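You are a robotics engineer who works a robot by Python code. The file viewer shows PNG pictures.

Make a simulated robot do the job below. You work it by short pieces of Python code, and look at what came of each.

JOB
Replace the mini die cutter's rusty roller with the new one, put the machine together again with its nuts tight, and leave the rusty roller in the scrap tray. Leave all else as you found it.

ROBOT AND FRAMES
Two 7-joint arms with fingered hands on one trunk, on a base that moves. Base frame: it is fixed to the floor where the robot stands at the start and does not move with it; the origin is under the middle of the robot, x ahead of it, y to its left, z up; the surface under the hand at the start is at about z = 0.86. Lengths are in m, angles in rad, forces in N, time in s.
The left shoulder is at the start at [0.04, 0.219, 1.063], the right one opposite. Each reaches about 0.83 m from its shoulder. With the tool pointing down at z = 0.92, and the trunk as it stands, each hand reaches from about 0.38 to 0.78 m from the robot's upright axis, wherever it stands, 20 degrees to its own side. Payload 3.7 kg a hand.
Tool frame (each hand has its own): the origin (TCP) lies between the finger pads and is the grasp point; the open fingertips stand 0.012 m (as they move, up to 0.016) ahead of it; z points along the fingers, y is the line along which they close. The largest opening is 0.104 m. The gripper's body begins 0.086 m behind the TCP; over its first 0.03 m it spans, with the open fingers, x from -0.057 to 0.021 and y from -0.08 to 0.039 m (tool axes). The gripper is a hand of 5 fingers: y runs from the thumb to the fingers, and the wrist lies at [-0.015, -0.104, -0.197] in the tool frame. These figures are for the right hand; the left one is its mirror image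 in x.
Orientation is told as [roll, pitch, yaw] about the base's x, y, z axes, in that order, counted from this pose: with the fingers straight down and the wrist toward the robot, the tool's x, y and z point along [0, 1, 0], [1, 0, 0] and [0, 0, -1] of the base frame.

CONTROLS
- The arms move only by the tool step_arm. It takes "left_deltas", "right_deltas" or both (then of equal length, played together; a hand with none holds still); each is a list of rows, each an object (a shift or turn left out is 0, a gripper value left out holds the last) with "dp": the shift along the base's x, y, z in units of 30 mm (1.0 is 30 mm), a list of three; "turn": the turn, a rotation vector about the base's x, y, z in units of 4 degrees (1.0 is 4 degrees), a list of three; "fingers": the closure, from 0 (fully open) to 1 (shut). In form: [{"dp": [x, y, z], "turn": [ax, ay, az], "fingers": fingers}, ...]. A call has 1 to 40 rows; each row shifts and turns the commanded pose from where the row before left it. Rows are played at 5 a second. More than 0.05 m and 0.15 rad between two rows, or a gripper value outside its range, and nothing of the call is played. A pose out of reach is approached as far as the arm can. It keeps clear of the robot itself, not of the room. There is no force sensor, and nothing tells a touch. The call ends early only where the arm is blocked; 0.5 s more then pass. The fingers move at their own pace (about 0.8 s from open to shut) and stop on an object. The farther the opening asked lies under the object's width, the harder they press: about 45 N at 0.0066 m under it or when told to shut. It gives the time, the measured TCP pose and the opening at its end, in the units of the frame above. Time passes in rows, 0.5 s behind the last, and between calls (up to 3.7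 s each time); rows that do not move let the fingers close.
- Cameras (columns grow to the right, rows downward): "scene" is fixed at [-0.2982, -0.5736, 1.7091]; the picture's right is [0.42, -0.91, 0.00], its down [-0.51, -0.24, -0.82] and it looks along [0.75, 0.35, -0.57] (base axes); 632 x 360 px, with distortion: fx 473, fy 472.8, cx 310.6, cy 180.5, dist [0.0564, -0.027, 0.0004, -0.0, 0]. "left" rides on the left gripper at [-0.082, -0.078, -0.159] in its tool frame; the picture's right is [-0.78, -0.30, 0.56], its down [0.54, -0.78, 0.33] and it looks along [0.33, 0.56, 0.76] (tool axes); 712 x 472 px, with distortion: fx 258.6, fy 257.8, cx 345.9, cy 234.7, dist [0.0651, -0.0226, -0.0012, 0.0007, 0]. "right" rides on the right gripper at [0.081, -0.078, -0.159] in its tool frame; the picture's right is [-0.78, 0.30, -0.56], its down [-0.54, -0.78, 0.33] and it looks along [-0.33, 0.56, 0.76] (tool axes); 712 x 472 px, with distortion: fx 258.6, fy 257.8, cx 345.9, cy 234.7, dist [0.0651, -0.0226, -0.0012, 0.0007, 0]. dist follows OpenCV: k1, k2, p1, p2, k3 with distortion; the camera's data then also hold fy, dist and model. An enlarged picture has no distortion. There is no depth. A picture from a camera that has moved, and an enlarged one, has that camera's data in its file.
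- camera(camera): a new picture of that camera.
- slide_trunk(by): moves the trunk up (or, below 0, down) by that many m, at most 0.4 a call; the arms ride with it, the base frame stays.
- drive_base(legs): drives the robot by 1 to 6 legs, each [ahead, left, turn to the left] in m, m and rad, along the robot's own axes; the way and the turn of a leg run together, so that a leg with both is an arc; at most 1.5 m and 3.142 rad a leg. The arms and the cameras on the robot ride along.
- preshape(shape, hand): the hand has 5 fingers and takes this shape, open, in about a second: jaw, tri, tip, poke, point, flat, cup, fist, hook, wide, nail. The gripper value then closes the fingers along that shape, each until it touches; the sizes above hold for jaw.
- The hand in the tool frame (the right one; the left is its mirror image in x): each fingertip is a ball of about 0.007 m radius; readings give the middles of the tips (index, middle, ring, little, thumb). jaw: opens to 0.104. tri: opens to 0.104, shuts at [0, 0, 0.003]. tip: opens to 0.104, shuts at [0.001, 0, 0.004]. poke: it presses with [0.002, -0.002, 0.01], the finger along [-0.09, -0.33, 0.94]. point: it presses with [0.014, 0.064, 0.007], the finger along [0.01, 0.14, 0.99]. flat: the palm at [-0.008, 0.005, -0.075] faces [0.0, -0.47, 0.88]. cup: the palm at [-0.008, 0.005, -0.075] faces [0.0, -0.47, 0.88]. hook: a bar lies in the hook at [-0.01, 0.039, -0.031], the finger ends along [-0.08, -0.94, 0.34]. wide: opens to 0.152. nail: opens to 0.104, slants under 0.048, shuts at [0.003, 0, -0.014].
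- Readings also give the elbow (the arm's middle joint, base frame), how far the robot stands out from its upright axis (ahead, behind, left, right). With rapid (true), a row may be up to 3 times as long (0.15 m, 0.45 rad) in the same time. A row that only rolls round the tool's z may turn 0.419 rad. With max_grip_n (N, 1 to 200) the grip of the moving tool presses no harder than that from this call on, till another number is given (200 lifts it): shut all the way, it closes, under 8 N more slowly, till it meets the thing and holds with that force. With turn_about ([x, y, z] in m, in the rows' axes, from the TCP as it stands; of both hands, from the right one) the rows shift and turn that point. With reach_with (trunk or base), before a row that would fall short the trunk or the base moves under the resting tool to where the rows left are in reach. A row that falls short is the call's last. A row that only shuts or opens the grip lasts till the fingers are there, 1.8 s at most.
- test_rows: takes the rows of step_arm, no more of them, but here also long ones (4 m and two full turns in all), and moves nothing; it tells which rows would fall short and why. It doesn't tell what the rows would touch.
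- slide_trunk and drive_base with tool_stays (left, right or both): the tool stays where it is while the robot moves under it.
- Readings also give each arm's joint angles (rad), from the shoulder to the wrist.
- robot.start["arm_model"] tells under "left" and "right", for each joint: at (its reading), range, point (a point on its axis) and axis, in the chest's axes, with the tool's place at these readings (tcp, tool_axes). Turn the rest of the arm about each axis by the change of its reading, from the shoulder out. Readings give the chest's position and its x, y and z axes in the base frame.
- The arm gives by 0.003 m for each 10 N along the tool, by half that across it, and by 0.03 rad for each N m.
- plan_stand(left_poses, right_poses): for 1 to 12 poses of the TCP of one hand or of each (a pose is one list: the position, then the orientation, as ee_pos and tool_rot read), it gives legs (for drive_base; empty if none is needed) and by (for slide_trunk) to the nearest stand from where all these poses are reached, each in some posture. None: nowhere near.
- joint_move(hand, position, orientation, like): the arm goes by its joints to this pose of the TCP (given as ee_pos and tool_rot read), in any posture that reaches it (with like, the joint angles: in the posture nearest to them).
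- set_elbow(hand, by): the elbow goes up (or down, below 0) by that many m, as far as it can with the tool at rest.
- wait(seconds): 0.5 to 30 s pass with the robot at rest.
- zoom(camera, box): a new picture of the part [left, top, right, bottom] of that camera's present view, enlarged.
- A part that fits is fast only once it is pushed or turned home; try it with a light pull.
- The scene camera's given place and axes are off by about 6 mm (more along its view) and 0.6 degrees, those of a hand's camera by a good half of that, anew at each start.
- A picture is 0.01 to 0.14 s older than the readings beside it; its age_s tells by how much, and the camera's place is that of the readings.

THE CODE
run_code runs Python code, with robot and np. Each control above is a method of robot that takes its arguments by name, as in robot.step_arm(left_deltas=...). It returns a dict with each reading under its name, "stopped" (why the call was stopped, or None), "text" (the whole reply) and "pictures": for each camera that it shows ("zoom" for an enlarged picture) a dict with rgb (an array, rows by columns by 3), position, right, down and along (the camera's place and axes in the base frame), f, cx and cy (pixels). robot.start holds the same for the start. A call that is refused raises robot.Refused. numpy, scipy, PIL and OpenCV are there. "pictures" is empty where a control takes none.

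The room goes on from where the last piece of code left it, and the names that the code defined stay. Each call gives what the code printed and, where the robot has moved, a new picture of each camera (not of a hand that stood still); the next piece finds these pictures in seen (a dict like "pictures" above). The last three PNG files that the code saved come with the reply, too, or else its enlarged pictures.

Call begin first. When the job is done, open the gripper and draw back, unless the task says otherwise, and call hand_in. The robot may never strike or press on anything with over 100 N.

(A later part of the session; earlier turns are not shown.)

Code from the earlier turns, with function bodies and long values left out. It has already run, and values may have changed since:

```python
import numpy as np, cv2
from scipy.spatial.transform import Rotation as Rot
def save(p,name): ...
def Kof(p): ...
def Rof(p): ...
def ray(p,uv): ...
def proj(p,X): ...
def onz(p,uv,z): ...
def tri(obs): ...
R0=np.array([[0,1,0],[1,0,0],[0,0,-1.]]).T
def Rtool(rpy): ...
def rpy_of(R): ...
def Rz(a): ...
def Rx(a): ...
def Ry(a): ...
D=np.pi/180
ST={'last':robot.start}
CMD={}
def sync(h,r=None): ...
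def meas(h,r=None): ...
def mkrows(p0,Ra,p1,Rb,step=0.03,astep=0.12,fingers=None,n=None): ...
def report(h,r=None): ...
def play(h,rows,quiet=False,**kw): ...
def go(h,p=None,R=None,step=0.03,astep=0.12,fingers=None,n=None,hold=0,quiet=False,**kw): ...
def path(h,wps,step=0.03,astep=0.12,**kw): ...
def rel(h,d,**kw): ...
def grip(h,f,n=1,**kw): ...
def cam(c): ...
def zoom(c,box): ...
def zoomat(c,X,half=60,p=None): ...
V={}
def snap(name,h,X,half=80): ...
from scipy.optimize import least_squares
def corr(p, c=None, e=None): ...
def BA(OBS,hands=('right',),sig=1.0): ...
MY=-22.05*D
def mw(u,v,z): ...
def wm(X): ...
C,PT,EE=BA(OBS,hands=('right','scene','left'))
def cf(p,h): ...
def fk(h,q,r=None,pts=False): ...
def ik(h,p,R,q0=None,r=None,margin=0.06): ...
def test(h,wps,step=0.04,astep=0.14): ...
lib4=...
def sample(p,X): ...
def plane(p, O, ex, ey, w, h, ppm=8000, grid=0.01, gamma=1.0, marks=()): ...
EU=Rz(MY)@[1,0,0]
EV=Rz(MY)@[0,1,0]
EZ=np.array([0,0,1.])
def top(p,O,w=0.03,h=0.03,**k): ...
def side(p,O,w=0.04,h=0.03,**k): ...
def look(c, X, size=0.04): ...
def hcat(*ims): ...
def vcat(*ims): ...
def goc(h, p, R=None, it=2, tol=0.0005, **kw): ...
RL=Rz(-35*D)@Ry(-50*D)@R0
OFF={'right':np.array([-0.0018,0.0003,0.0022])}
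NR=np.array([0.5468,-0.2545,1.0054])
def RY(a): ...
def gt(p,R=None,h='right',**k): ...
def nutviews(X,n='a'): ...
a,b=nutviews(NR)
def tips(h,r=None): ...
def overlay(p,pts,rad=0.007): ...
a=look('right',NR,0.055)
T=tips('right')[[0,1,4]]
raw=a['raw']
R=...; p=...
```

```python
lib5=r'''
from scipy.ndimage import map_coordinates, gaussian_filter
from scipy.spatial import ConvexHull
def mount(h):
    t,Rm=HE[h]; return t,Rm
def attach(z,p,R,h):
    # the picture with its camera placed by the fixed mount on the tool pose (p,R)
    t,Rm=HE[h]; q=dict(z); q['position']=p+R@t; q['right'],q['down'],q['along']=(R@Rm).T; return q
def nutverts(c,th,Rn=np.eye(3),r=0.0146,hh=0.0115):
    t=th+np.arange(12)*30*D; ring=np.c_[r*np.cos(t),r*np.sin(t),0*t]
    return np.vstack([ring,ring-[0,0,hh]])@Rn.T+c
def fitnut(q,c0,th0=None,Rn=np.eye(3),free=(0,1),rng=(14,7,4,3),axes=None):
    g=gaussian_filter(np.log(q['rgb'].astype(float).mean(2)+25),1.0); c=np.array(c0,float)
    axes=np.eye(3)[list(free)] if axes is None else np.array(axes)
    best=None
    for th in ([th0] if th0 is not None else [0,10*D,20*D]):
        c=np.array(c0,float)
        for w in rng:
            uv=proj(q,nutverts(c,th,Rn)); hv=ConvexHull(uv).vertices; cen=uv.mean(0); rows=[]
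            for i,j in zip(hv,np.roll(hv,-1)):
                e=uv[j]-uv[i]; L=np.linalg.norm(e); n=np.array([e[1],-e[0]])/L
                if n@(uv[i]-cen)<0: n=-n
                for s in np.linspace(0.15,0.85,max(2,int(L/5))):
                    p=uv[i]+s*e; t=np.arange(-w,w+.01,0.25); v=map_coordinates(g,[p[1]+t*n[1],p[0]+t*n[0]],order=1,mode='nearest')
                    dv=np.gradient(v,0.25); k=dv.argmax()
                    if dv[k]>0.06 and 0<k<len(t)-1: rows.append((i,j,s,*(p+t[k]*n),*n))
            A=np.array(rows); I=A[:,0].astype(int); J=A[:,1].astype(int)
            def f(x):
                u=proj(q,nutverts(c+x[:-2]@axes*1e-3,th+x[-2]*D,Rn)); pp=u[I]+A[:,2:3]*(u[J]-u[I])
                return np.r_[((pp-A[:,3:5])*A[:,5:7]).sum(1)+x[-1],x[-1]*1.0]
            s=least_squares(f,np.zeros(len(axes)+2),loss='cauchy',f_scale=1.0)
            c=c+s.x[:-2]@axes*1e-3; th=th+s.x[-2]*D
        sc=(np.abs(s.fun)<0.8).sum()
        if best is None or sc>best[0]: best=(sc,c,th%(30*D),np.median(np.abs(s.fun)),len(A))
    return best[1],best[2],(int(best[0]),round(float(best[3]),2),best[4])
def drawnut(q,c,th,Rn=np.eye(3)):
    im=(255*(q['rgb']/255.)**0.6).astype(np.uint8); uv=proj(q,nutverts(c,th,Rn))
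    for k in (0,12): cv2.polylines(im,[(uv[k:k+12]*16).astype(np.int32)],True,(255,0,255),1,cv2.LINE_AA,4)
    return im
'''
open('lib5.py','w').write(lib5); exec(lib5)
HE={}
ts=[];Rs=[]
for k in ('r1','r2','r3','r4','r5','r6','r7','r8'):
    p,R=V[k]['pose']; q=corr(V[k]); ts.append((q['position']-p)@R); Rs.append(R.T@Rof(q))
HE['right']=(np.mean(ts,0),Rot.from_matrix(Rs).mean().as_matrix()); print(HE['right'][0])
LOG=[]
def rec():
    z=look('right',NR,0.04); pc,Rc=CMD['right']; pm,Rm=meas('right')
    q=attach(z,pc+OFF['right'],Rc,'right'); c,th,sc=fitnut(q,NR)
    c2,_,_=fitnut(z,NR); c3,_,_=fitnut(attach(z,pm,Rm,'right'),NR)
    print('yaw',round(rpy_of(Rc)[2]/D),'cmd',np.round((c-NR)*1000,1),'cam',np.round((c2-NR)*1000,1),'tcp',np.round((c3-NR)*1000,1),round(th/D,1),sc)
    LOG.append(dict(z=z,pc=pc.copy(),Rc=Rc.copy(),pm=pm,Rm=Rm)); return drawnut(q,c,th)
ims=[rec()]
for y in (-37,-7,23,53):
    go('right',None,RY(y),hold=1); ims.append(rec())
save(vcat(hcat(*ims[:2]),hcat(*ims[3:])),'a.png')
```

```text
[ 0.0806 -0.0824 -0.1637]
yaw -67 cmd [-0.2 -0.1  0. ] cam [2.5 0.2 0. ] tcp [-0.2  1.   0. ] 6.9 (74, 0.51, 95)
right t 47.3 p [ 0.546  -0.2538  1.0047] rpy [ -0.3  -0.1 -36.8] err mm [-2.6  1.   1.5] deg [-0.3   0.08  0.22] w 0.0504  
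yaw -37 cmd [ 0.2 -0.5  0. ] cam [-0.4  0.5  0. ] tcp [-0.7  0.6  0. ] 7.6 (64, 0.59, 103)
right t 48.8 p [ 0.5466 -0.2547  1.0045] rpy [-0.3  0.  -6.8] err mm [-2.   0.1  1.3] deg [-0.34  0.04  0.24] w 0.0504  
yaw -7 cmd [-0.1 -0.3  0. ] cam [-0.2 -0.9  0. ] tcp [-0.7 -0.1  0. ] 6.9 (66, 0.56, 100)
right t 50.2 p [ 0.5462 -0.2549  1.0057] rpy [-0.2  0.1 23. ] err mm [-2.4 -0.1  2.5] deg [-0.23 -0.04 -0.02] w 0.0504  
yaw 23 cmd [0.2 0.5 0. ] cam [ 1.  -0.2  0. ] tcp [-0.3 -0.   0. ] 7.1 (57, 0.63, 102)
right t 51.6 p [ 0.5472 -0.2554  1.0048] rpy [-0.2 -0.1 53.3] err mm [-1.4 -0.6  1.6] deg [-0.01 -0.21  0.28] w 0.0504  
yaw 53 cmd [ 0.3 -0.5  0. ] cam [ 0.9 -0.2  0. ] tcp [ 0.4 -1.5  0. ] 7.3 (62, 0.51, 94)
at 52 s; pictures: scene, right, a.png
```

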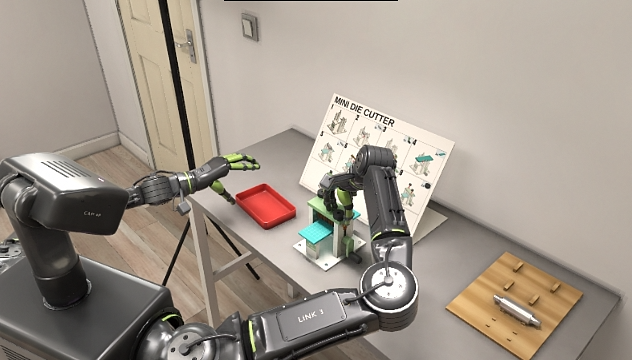

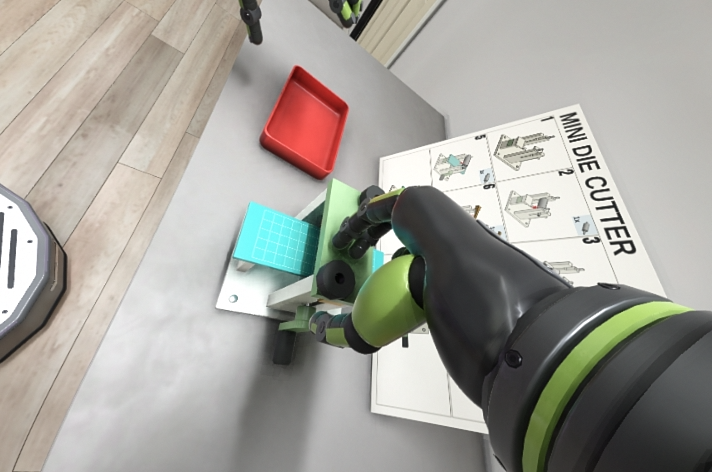

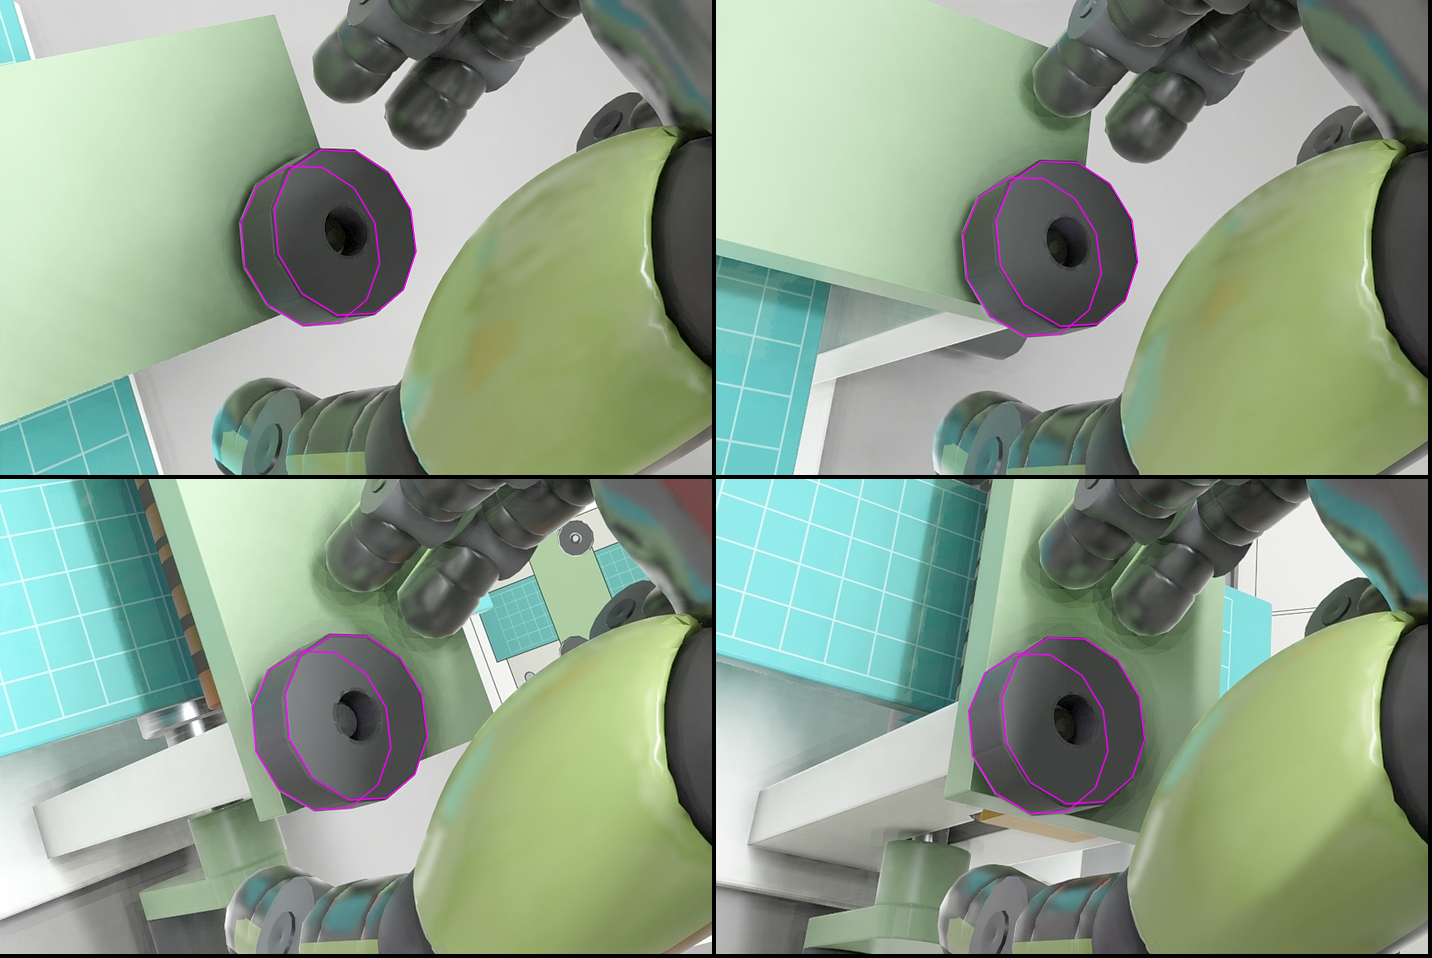

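```python
def rlook(X,size=0.04,h='right',off=None):
    z=look(h,X,size); pc,Rc=CMD[h]; return attach(z,pc+(OFF[h] if off is None else off),Rc,h)
gt(NR,RY(-67.5),astep=0.25,hold=1)
r=grip('right',1.0,2,max_grip_n=40); print(r['right_fingertips'])
q=rlook(NR); c,th,sc=fitnut(q,NR); print(np.round((c-NR)*1000,1),th/D,sc); i1=drawnut(q,c,th)
go('right',None,RY(-52.5),astep=0.05,hold=1); print(ST['last']['right_fingertips'])
q=rlook(NR); c,th,sc=fitnut(q,NR); print(np.round((c-NR)*1000,1),th/D,sc); i2=drawnut(q,c,th)
b=look('left',NR,0.045)
save(vcat(hcat(i1,i2),side(b,NR,0.04,0.03,ppm=10000,gamma=0.7)),'a.png')
```

```text
right t 54.0 p [ 0.5474 -0.2538  1.0065] rpy [ -0.1   0.1 -67.4] err mm [-1.2  1.   3.3] deg [0.08 0.1  0.06] w 0.0504  
right t 55.9 p [ 0.5473 -0.2538  1.006 ] rpy [ -0.1   0.  -67.2] err mm [-1.3  1.   2.8] deg [-0.02  0.05  0.29] w 0.0178  
[[0.0097, 0.0161, 0.0037], [-0.0084, 0.0159, 0.0038], [-0.0242, -0.0066, -0.0588], [-0.0366, -0.0079, -0.0652], [-0.0008, -0.0189, 0.0029]]
[-0.2  0.1  0. ] 7.114478772381015 (52, 0.26, 60)
right t 57.8 p [ 0.5472 -0.2549  1.0058] rpy [ -0.2  -0.2 -52.3] err mm [-1.4 -0.1  2.6] deg [-0.29 -0.    0.25] w 0.0133  
[[0.0097, 0.0161, 0.0037], [-0.0105, 0.0135, 0.0029], [-0.0248, -0.0036, -0.0659], [-0.0363, -0.0066, -0.0708], [-0.0021, -0.0179, 0.0035]]
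[0.2 0.9 0. ] 16.790768969758762 (52, 0.33, 61)
at 58 s; pictures: scene, right, a.png
```

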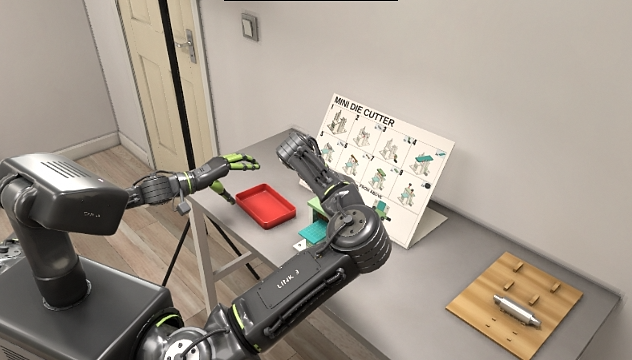

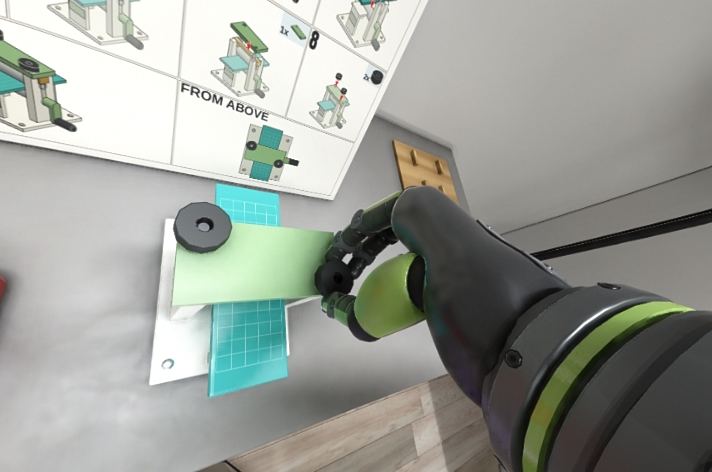

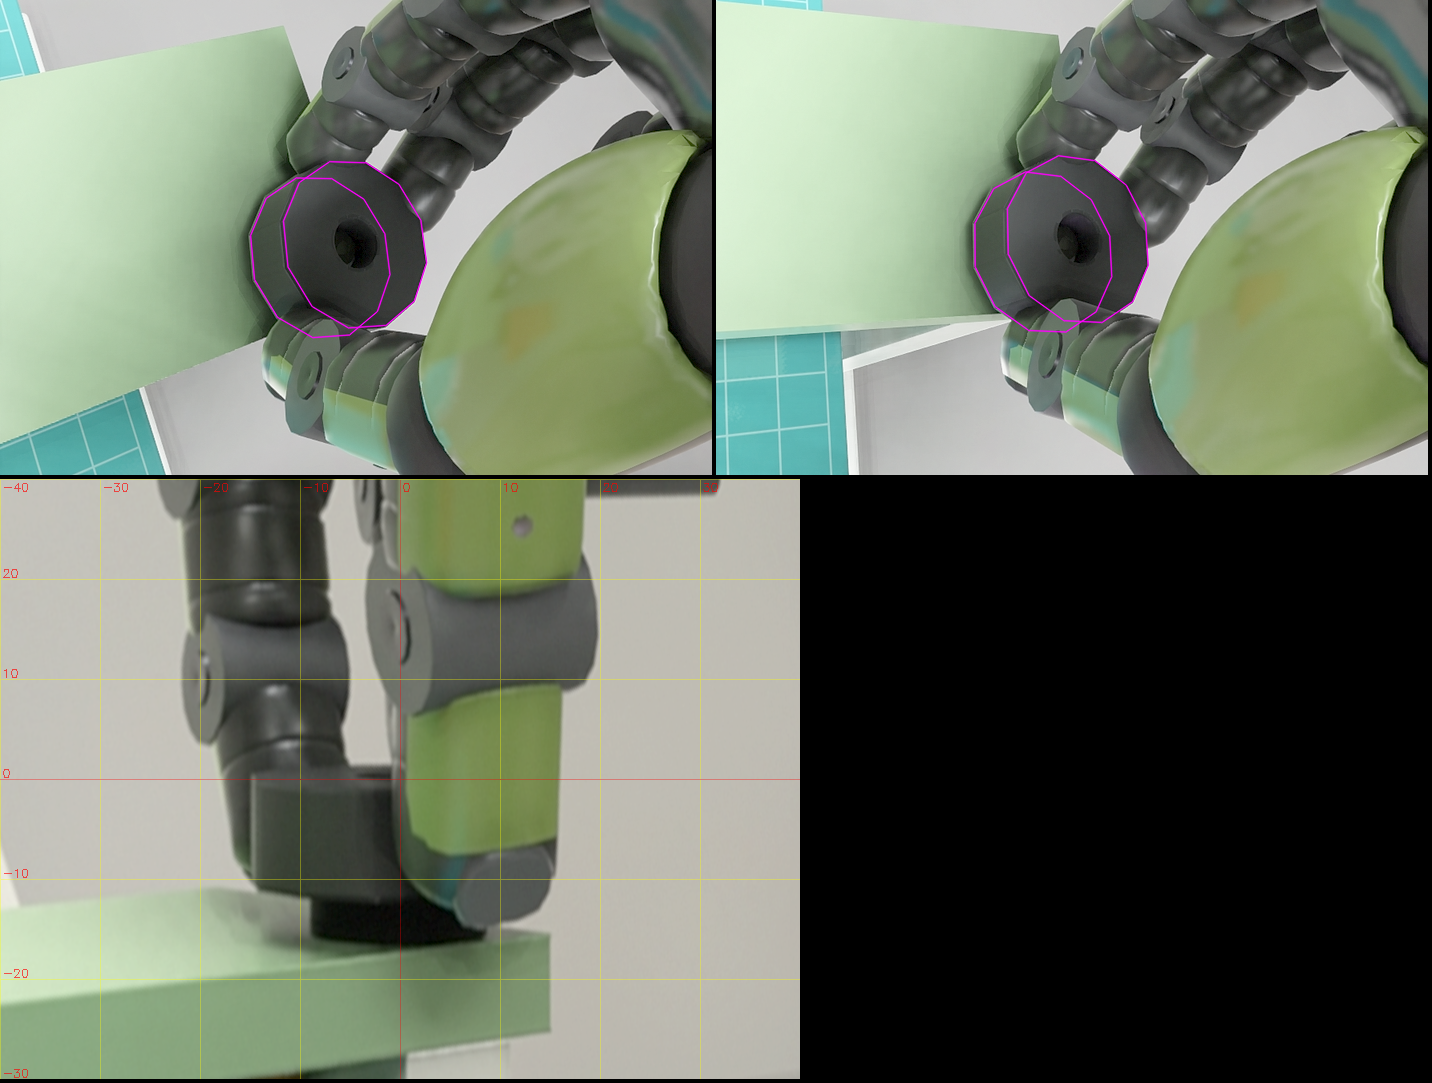

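```python
def nutstate(X,tag=''):
    q=rlook(X); c,th,sc=fitnut(q,X); yaw=rpy_of(CMD['right'][1])[2]
    print(tag,'yaw',round(yaw/D,1),'nut off',np.round((c-X)*1000,1),'th',round(th/D,1),'rel',round((th-yaw)/D%30,1),sc,np.round(np.array(ST['last']['right_fingertips'])[[0,1,4]]*1000,1).tolist())
    return drawnut(q,c,th),c,th
go('right',None,RY(-37.5),astep=0.05,hold=1,max_grip_n=20); i1,_,_=nutstate(NR)
go('right',None,RY(7.5),astep=0.1,hold=1); i2,_,_=nutstate(NR)
go('right',None,RY(52.5),astep=0.1,hold=1); i3,_,_=nutstate(NR)
b=look('left',NR,0.045)
save(vcat(hcat(i1,i2),hcat(i3,side(b,NR,0.035,0.024,ppm=10000,gamma=0.7))),'a.png')
```

```text
right t 59.4 p [ 0.5457 -0.2567  1.0055] rpy [ -0.5  -0.1 -37.8] err mm [-2.9 -1.9  2.3] deg [-0.43  0.19 -0.26] w 0.0162  
 yaw -37.5 nut off [1.  2.8 0. ] th 21.4 rel 28.9 (42, 0.43, 61) [[8.2, 16.8, 5.4], [-8.7, 13.2, 3.0], [3.0, -19.4, 3.6]]
right t 61.4 p [ 0.5488 -0.2566  1.0052] rpy [-0.2 -0.3  7.3] err mm [ 0.2 -1.8  2. ] deg [-0.13 -0.36 -0.17] w 0.0164  
 yaw 7.5 nut off [-1.1  2.   0. ] th 13.2 rel 5.7 (49, 0.52, 62) [[10.1, 16.7, 4.9], [-8.8, 13.8, 3.1], [-0.1, -18.2, 2.7]]
right t 63.3 p [ 0.5505 -0.2561  1.0049] rpy [-0.3 -0.4 52.3] err mm [ 1.9 -1.3  1.7] deg [ 0.14 -0.47 -0.19] w 0.017  
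 yaw 52.5 nut off [-2.   1.1  0. ] th 28.9 rel 6.4 (46, 0.21, 53) [[9.4, 16.6, 3.8], [-8.8, 14.6, 4.5], [-0.1, -18.2, 2.7]]
at 63 s; pictures: scene, right, a.png
```

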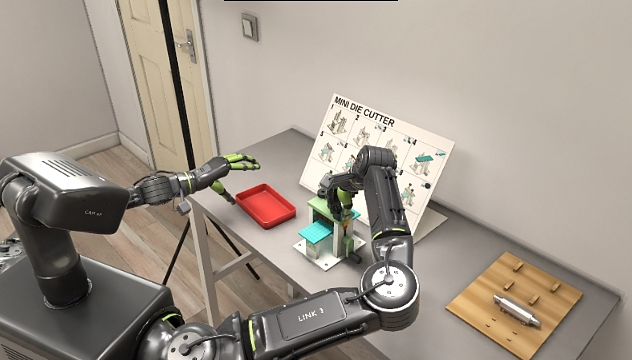

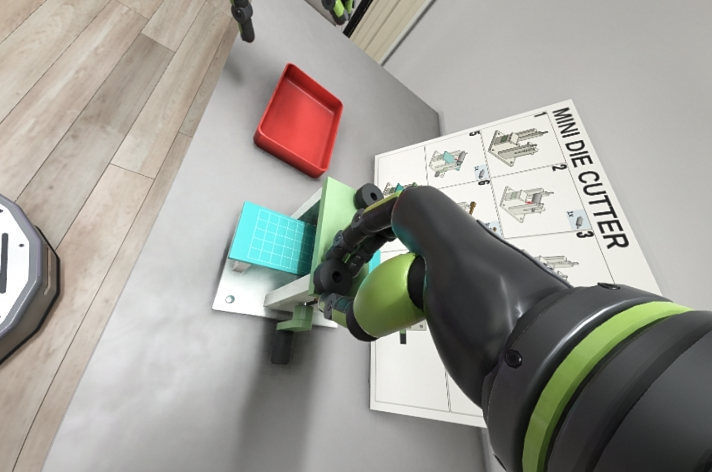

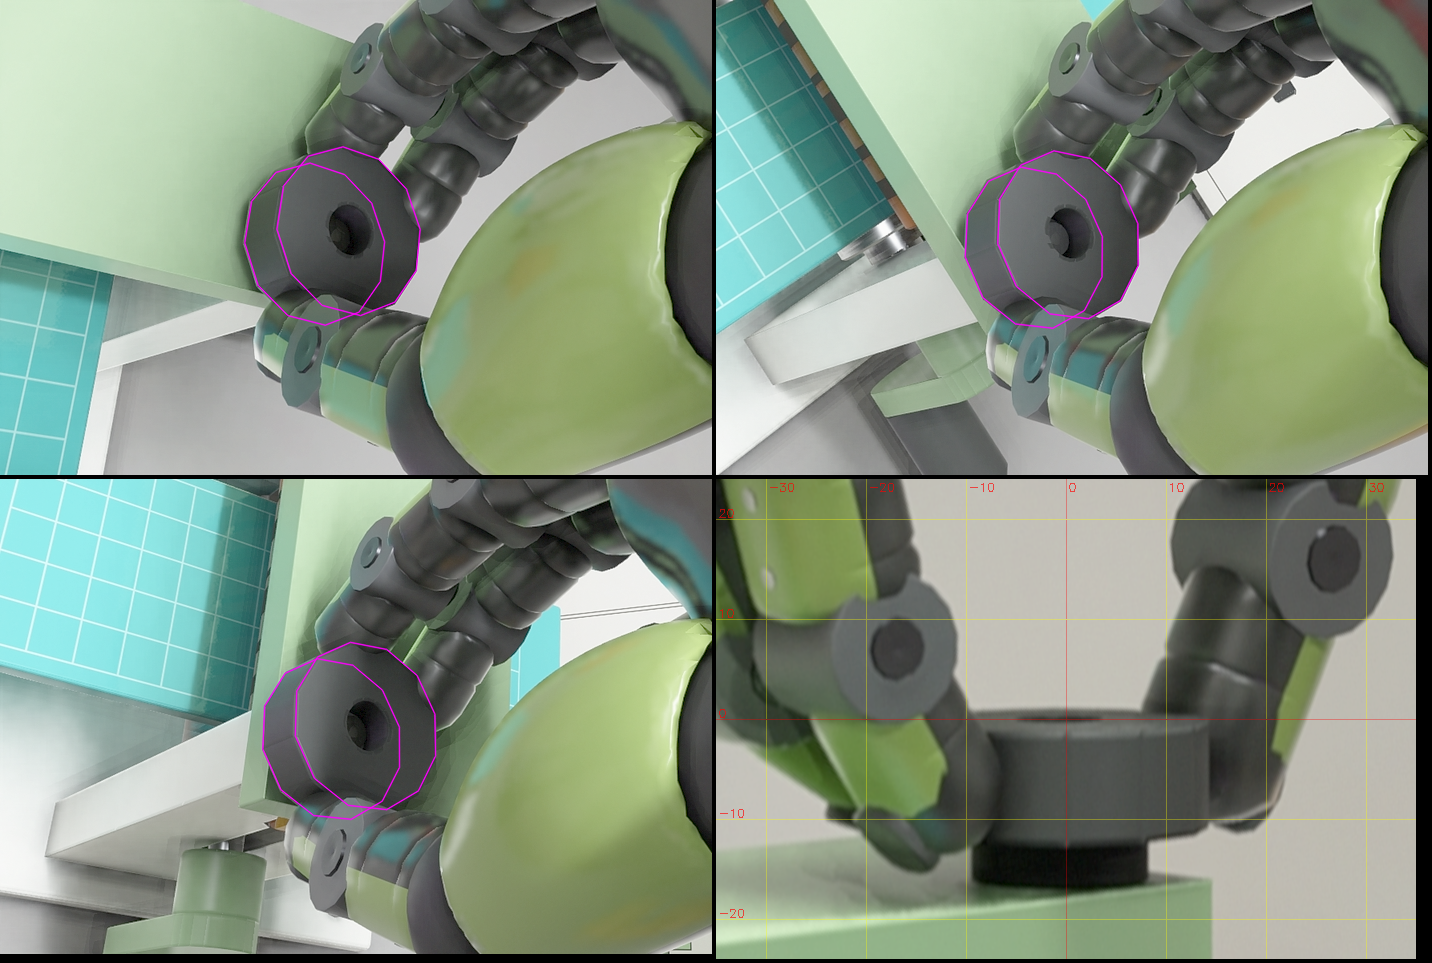

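```python
import time; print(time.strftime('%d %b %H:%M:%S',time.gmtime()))
def turn(a1,dz=0.0,astep=0.2,hold=0,quiet=True,**k):
    p0,Ra=CMD['right']; a0=rpy_of(Ra)[2]/D; n=max(1,int(np.ceil(abs(a1-a0)*D/astep)))
    rows=[{'dp':[0,0,float(dz/n/0.03)],'turn':[0,0,float((a1-a0)/n/4)]} for _ in range(n)]+[{} for _ in range(hold)]
    return play('right',rows,quiet=quiet,**k)
def sideim(X,w=0.025,h=0.02,dz=-0.006):
    b=look('left',X,0.04); return side(b,X+[0,0,dz],w,h,ppm=10000,gamma=0.7,grid=0.005)
TOT={'R':112.0}
ims=[]
grip('right',0.55,1,quiet=True)
_,c,th=nutstate(NR,'open')
for k in range(2):
    a0=(th/D+15)%30-90     # thumb on a flat, between -90 and -60
    turn(a0,astep=0.3,hold=1)
    grip('right',1.0,1,max_grip_n=10,quiet=True); nutstate(NR,'shut')
    turn(a0+150,dz=0.0005,hold=1); i1,_,_=nutstate(NR,'end'); TOT['R']+=150
    grip('right',0.55,1,quiet=True); _,c,th=nutstate(NR,'open')
    ims.append(hcat(i1,sideim(NR)))
save(vcat(*ims),'a.png'); report('right'); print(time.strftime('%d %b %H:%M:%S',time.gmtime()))
```

```text
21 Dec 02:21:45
open yaw 52.5 nut off [ 1.2 -0.5  0. ] th 28.2 rel 5.7 (66, 0.41, 86) [[9.1, 29.8, 3.2], [-9.4, 30.6, 4.0], [0.1, -32.2, 2.6]]
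shut yaw -76.8 nut off [-0.7  0.3  0. ] th 27.8 rel 14.5 (59, 0.29, 68) [[9.0, 18.6, 4.4], [-8.7, 16.7, 3.4], [-0.2, -19.9, 3.6]]
end yaw 73.2 nut off [ 1.1 -0.2  0. ] th 28.4 rel 15.1 (49, 0.5, 66) [[9.0, 18.6, 4.4], [-8.7, 16.7, 3.4], [-1.0, -19.1, 3.5]]
open yaw 73.2 nut off [ 1.7 -0.1  0. ] th 28.5 rel 15.2 (70, 0.49, 90) [[9.4, 30.0, 3.8], [-8.9, 31.3, 3.7], [0.1, -31.7, 2.5]]
shut yaw -76.5 nut off [-0.9  0.4  0. ] th 28.2 rel 14.7 (60, 0.43, 73) [[8.6, 17.9, 4.0], [-7.6, 17.3, 4.7], [0.2, -20.9, 3.6]]
end yaw 73.5 nut off [1.8 0.5 0. ] th 24.8 rel 11.3 (49, 0.51, 60) [[7.9, 18.1, 4.6], [-10.3, 16.9, 3.3], [-1.1, -18.7, 3.0]]
open yaw 73.5 nut off [ 2.8 -0.1  0. ] th 26.2 rel 12.7 (67, 0.52, 85) [[9.1, 29.8, 3.7], [-9.1, 31.9, 4.0], [-1.1, -31.7, 3.0]]
right t 81.8 p [ 0.547  -0.2538  1.0046] rpy [ 0.1 -0.4 73.5] err mm [-1.6  1.   0.4] deg [ 0.4  -0.06 -0.03] w 0.0465  
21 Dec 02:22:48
at 82 s; pictures: scene, right, a.png
```

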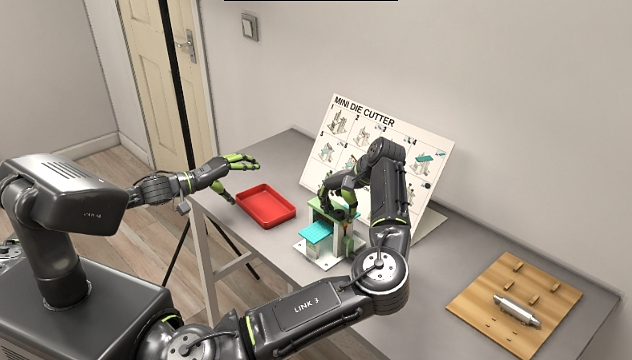

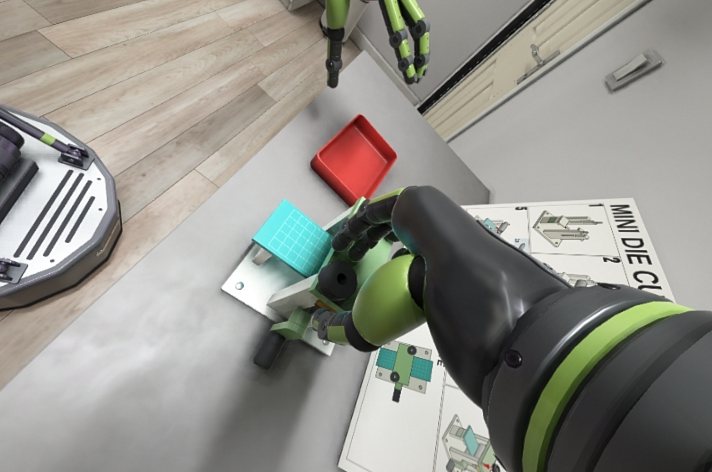

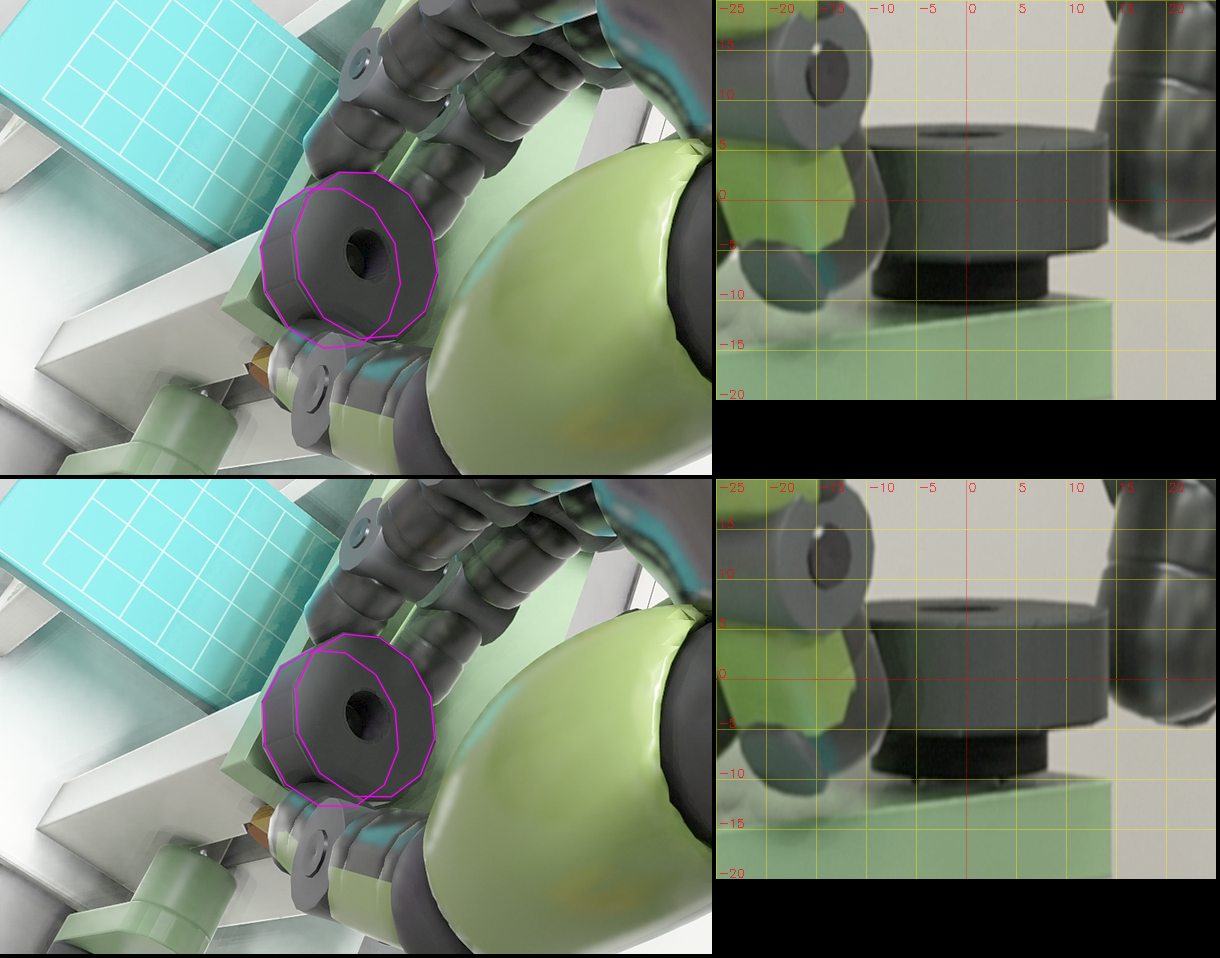

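```python
REF={}
def sideh(X,key,xr=(0.002,0.008),tw=((-0.02,0.022),(-0.036,-0.019))):
    b=look('left',X,0.045); ppm=10000; im=side(b,X,0.035,0.045,ppm=ppm,grid=0); H,W=im.shape[:2]
    px=lambda x:int(W/2+x*ppm); py=lambda y:int(H/2-y*ppm)
    g=im.astype(np.float32)
    if key not in REF: REF[key]=g[py(tw[1][1]):py(tw[1][0]),px(tw[0][0]):px(tw[0][1])].copy()
    m=cv2.matchTemplate(g,REF[key],cv2.TM_CCOEFF_NORMED); _,sc,_,loc=cv2.minMaxLoc(m)
    dx=loc[0]-px(tw[0][0]); dy=loc[1]-py(tw[1][1])
    im=np.roll(im,(-dy,-dx),(0,1)); col=im[:,px(xr[0]):px(xr[1])].astype(float).mean((1,2))
    seg=gaussian_filter(col,1.5); d=np.gradient(seg); lo,hi=py(0.02),py(-0.005); k=lo+d[lo:hi].argmin()
    out=(255*(im/255.)**0.7).astype(np.uint8)[py(0.025):py(-0.03),px(-0.025):px(0.025)].copy(); cv2.line(out,(0,k-py(0.025)),(500,k-py(0.025)),(255,0,255),1)
    return (H/2-k)/ppm,out,round(sc,2)
h0,im0,sc=sideh(NR,'R'); print('h',h0); ims=[im0]; hN=0.0013
def unstroke(X,key,hN,th,span=150,lo=-90,pull=0.002,n=10):
    a0=(th/D+15-lo)%30+lo
    p=X+[0,0,hN]-OFF['right']; rel('right',p-CMD['right'][0],quiet=True)
    turn(a0,astep=0.35,hold=1)
    grip('right',1.0,1,max_grip_n=n,quiet=True)
    turn(a0+span,dz=0.0007,hold=0); TOT[key]+=span
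    rel('right',[0,0,pull],hold=1,quiet=True)
for k in range(5):
    unstroke(NR,'R',hN,th)
    h,im,sc=sideh(NR,'R'); ims.append(im); print(TOT['R'],'h mm',round(h*1000,2),'rise',round((h-h0)*1000,2),sc)
    if h-h0>0.0014: print('free?'); break
    hN+=0.0005; h0=h
    rel('right',[0,0,-0.002],quiet=True); grip('right',0.55,1,quiet=True); _,c,th=nutstate(NR+[0,0,hN],'open')
save(vcat(hcat(*ims[:3]),hcat(*ims[3:])) if len(ims)>3 else hcat(*ims),'a.png'); report('right')
```

```text
h 0.002
562.0 h mm 2.5 rise 0.5 0.99
open yaw 71.2 nut off [ 0.4 -0.4  0. ] th 23.1 rel 11.9 (70, 0.41, 90) [[8.4, 29.0, 3.9], [-8.3, 30.6, 4.1], [0.0, -30.7, 2.9]]
712.0 h mm 3.1 rise 0.6 0.99
open yaw 68.1 nut off [ 1.3 -0.6  0. ] th 25.5 rel 17.5 (70, 0.57, 93) [[8.9, 30.3, 5.0], [-8.4, 30.9, 3.8], [0.2, -30.6, 3.1]]
862.0 h mm 3.6 rise 0.5 0.99
open yaw 70.5 nut off [-0.  -0.6  0. ] th 22.4 rel 11.9 (68, 0.5, 87) [[8.9, 31.7, 3.5], [-8.9, 30.9, 4.0], [0.5, -32.6, 3.5]]
1012.0 h mm 4.0 rise 0.4 0.99
open yaw 67.4 nut off [ 0.3 -1.   0. ] th 20.3 rel 12.9 (77, 0.5, 92) [[9.1, 31.3, 3.6], [-8.9, 29.6, 4.1], [-1.2, -31.9, 3.3]]
1162.0 h mm 4.5 rise 0.5 0.99
open yaw 65.3 nut off [-0.6 -0.6  0. ] th 21.7 rel 16.3 (75, 0.49, 92) [[8.6, 30.7, 4.4], [-9.7, 30.8, 3.6], [0.5, -31.5, 2.9]]
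right t 131.8 p [ 0.548  -0.255   1.0123] rpy [ 0.1 -0.3 64.8] err mm [-0.6 -0.2  5.1] deg [ 0.34 -0.09 -0.51] w 0.0474
at 132 s; pictures: scene, right, a.png
```

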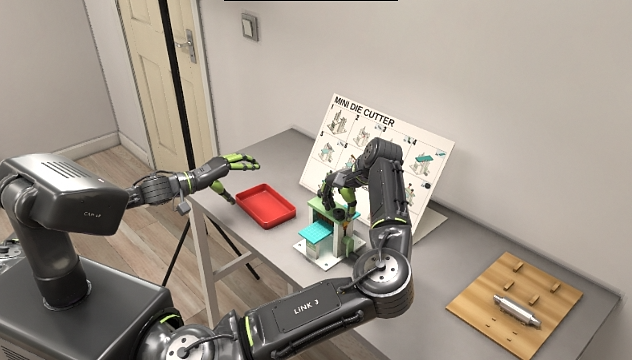

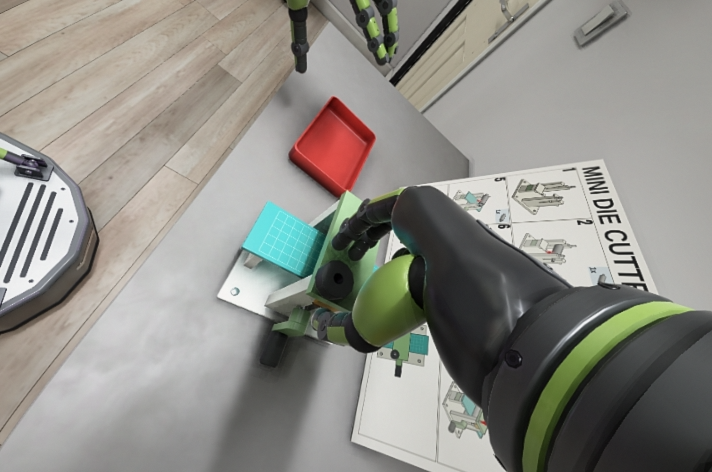

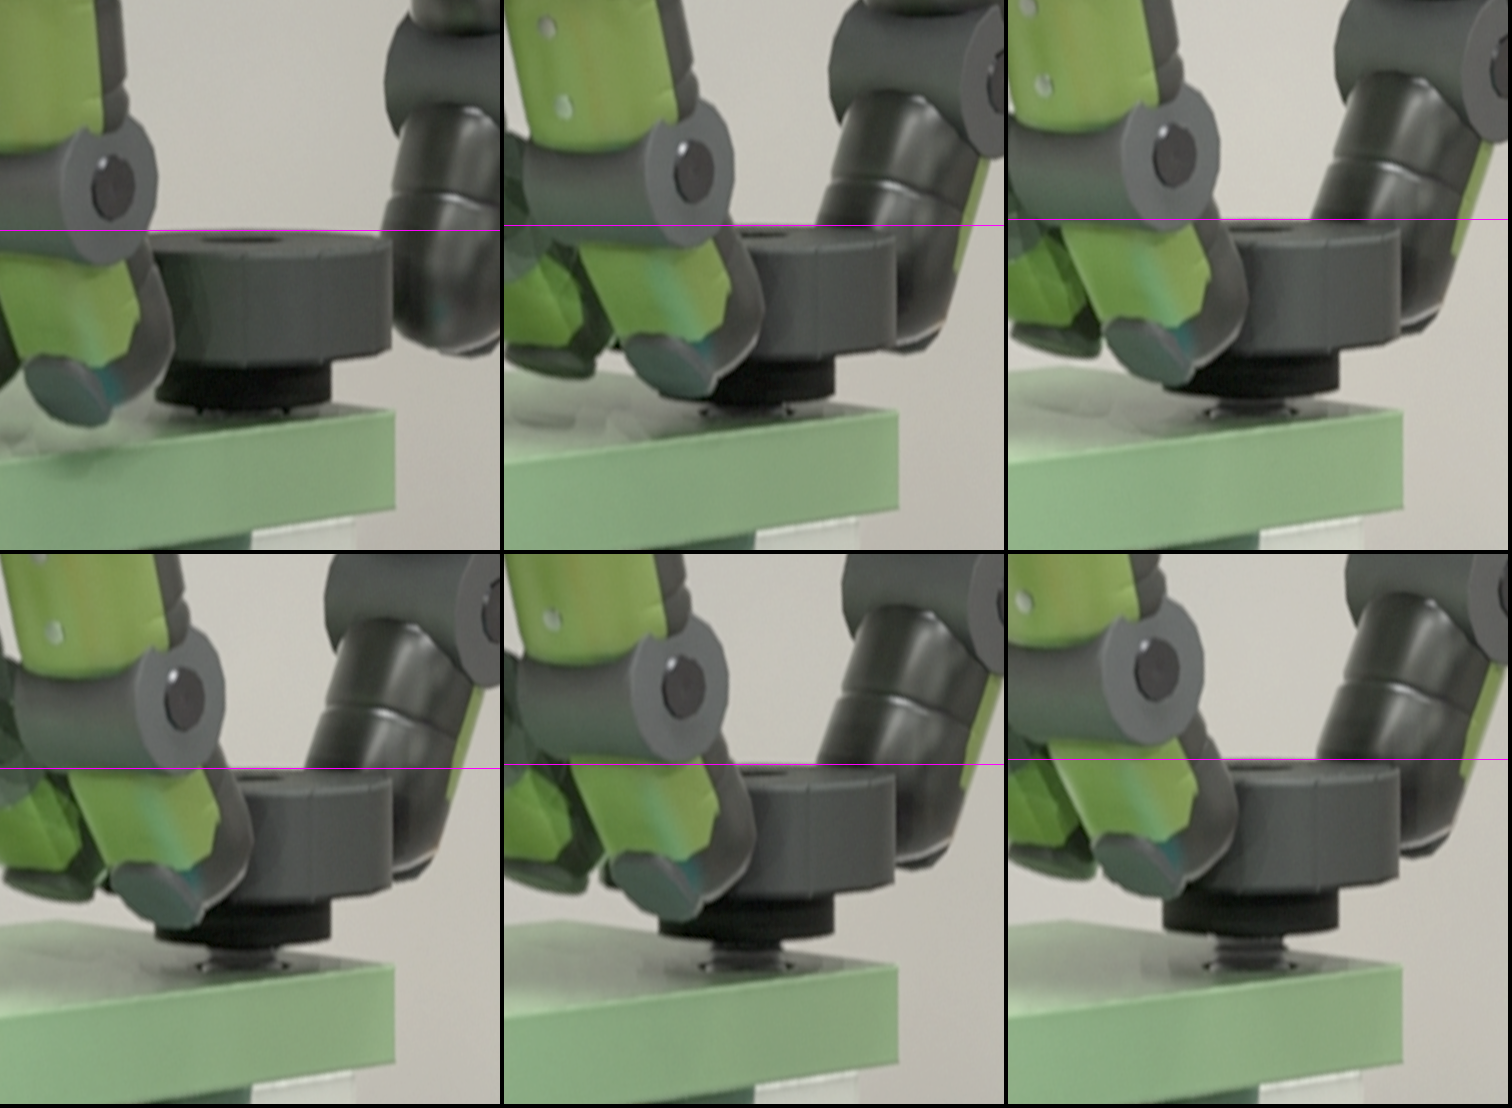

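```python
ims=[]
for k in range(6):
    unstroke(NR,'R',hN-0.0012,th)
    h,im,sc=sideh(NR,'R'); ims.append(im); print(TOT['R'],'h mm',round(h*1000,2),'rise',round((h-h0)*1000,2),sc,'zerr',round((meas('right')[0]-CMD['right'][0])[2]*1000,1),ST['last']['chest position'])
    if abs(h-h0-0.0005)>0.00035: print('free?'); break
    hN+=0.0005; h0=h
    rel('right',[0,0,-0.002],quiet=True); grip('right',0.55,1,quiet=True); _,c,th=nutstate(NR+[0,0,hN],'open')
save(vcat(hcat(*ims[:3]),hcat(*ims[3:])) if len(ims)>3 else hcat(*ims),'a.png'); report('right')
```

```text
1312.0 h mm 5.1 rise 0.6 0.99 zerr 2.4 [0.0036, 0.0001, 1.0583]
open yaw 66.7 nut off [-1.  -1.1  0. ] th 17.6 rel 10.9 (75, 0.53, 91) [[8.8, 30.5, 4.1], [-8.7, 30.9, 4.6], [0.1, -31.8, 3.3]]
1462.0 h mm 7.3 rise 2.2 0.98 zerr 5.4 [0.0037, -0.0003, 1.0629]
free?
right t 150.8 p [ 0.5472 -0.2538  1.0144] rpy [-0.2 -0.1 62.1] err mm [-1.4  1.   5.4] deg [ 0.02 -0.21 -0.52] w 0.0202
at 151 s; pictures: scene, right, a.png
```

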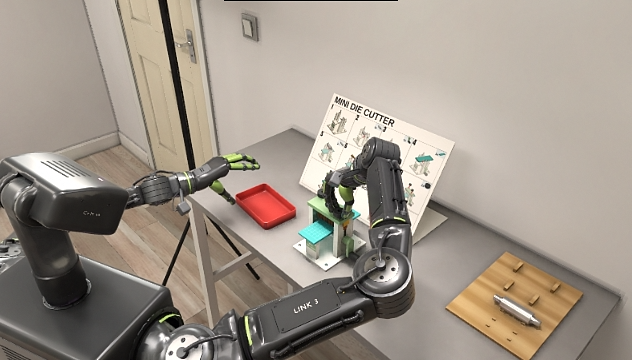

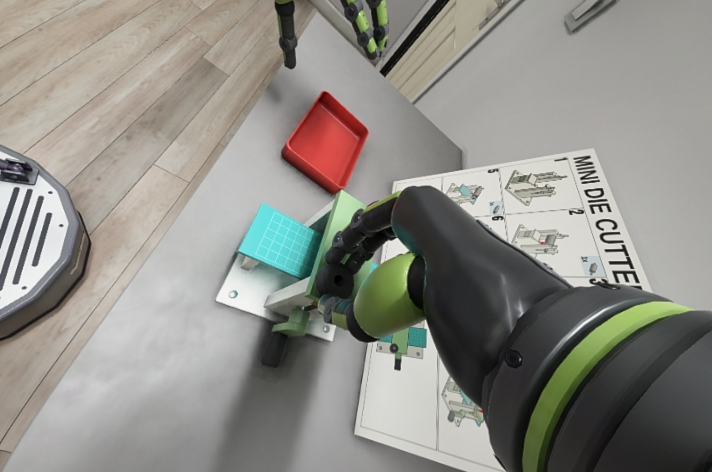

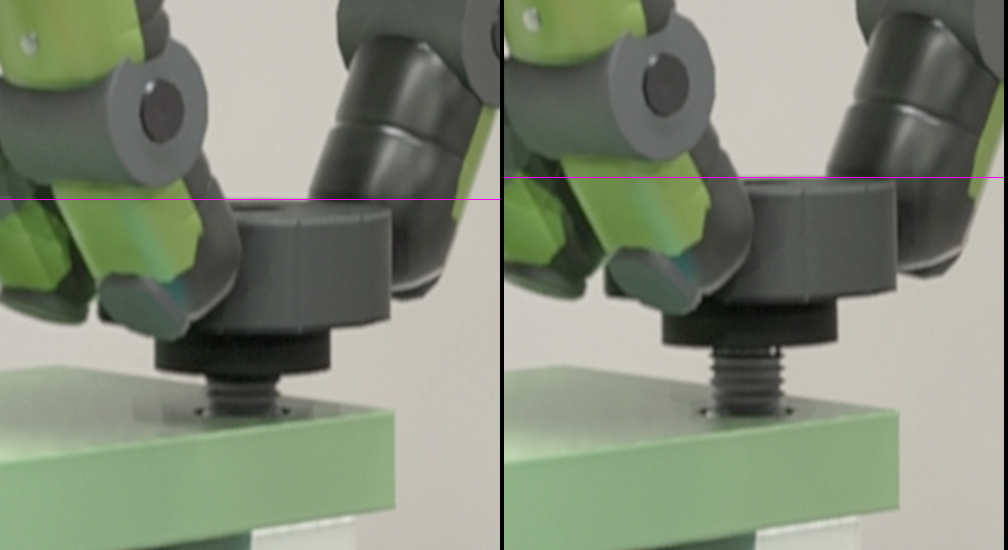

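```python
rel('right',[0,0,0.004],step=0.001,hold=1); h,im1,sc=sideh(NR,'R'); print(h)
if h>0.0095:
    rel('right',[0,0,0.014],step=0.002,hold=1)
    p=CMD['right'][0]+OFF['right']; i1,c,th=nutstate(p)
    b=look('left',NR+[0,0,0.005],0.045); save(hcat(im1,side(b,NR+[0,0,0.003],0.03,0.03,ppm=10000,gamma=0.7,grid=0.005),i1),'a.png')
else: save(im1,'a.png')
```

```text
right t 151.8 p [ 0.5475 -0.2542  1.0188] rpy [-0.2 -0.1 62.1] err mm [-1.1  0.6  5.8] deg [ 0.02 -0.21 -0.52] w 0.0202  
0.0115
right t 153.5 p [ 0.5467 -0.2538  1.0323] rpy [-0.2 -0.1 62.1] err mm [-1.9  1.   5.3] deg [-0.01 -0.26 -0.52] w 0.0205  
 yaw 62.6 nut off [-0.5 -2.   0. ] th 16.9 rel 14.4 (45, 0.63, 65) [[9.4, 15.6, 3.3], [-9.3, 16.1, 3.7], [-1.2, -19.8, 3.8]]
at 154 s; pictures: scene, right, a.png
```

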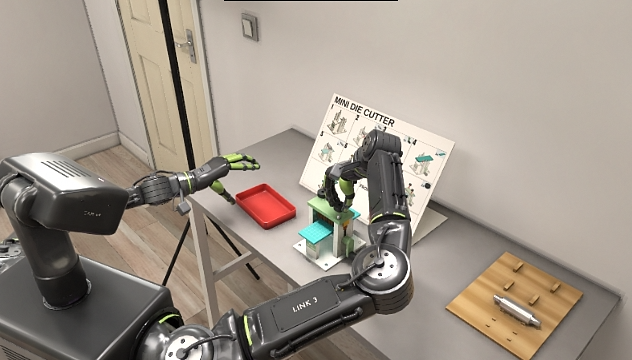

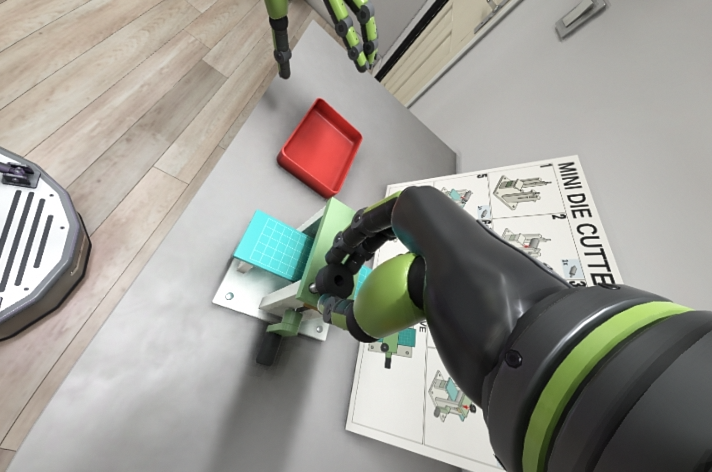

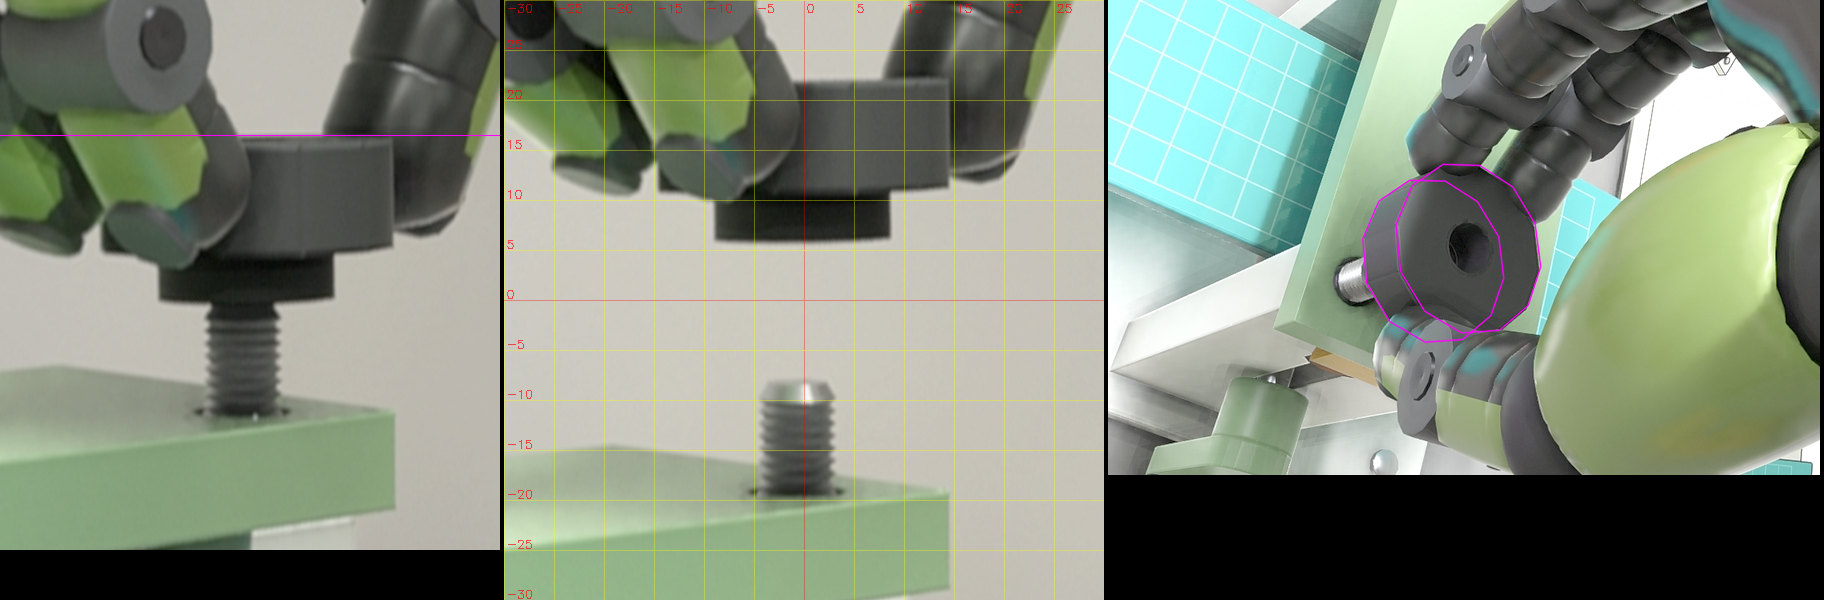

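```python
PK={'R':mw(-0.075,-0.19,0.86),'L':mw(0.0,-0.21,0.86)}
rel('right',[0,0,0.015],step=0.008)
gt(PK['R']+[0,0,0.18],RY(-7),step=0.02)
gt(PK['R']+[0,0,0.030],step=0.02,hold=2)
p=meas('right')[0]
s=look('scene',PK['R'],0.05); b=look('left',PK['R'],0.06); a=rlook(p,0.05)
save(hcat(s['rgb'],a['rgb']),'a.png'); save(b,'b.png')
```

```text
right t 154.3 p [ 0.548  -0.2552  1.0489] rpy [-0.2 -0.1 62.1] err mm [-0.6 -0.4  6.9] deg [ 0.02 -0.21 -0.52] w 0.0205  
right t 157.1 p [ 0.4399 -0.3686  1.0436] rpy [-0.2  0.  -7.7] err mm [-1.  -0.9  5.8] deg [-0.23  0.03 -0.68] w 0.0205  
right t 160.4 p [ 0.4392 -0.3676  0.8925] rpy [-0.1 -0.2 -7.7] err mm [-1.7  0.1  4.7] deg [-0.08 -0.16 -0.68] w 0.0203
at 160 s; pictures: scene, right, a.png, b.png
```

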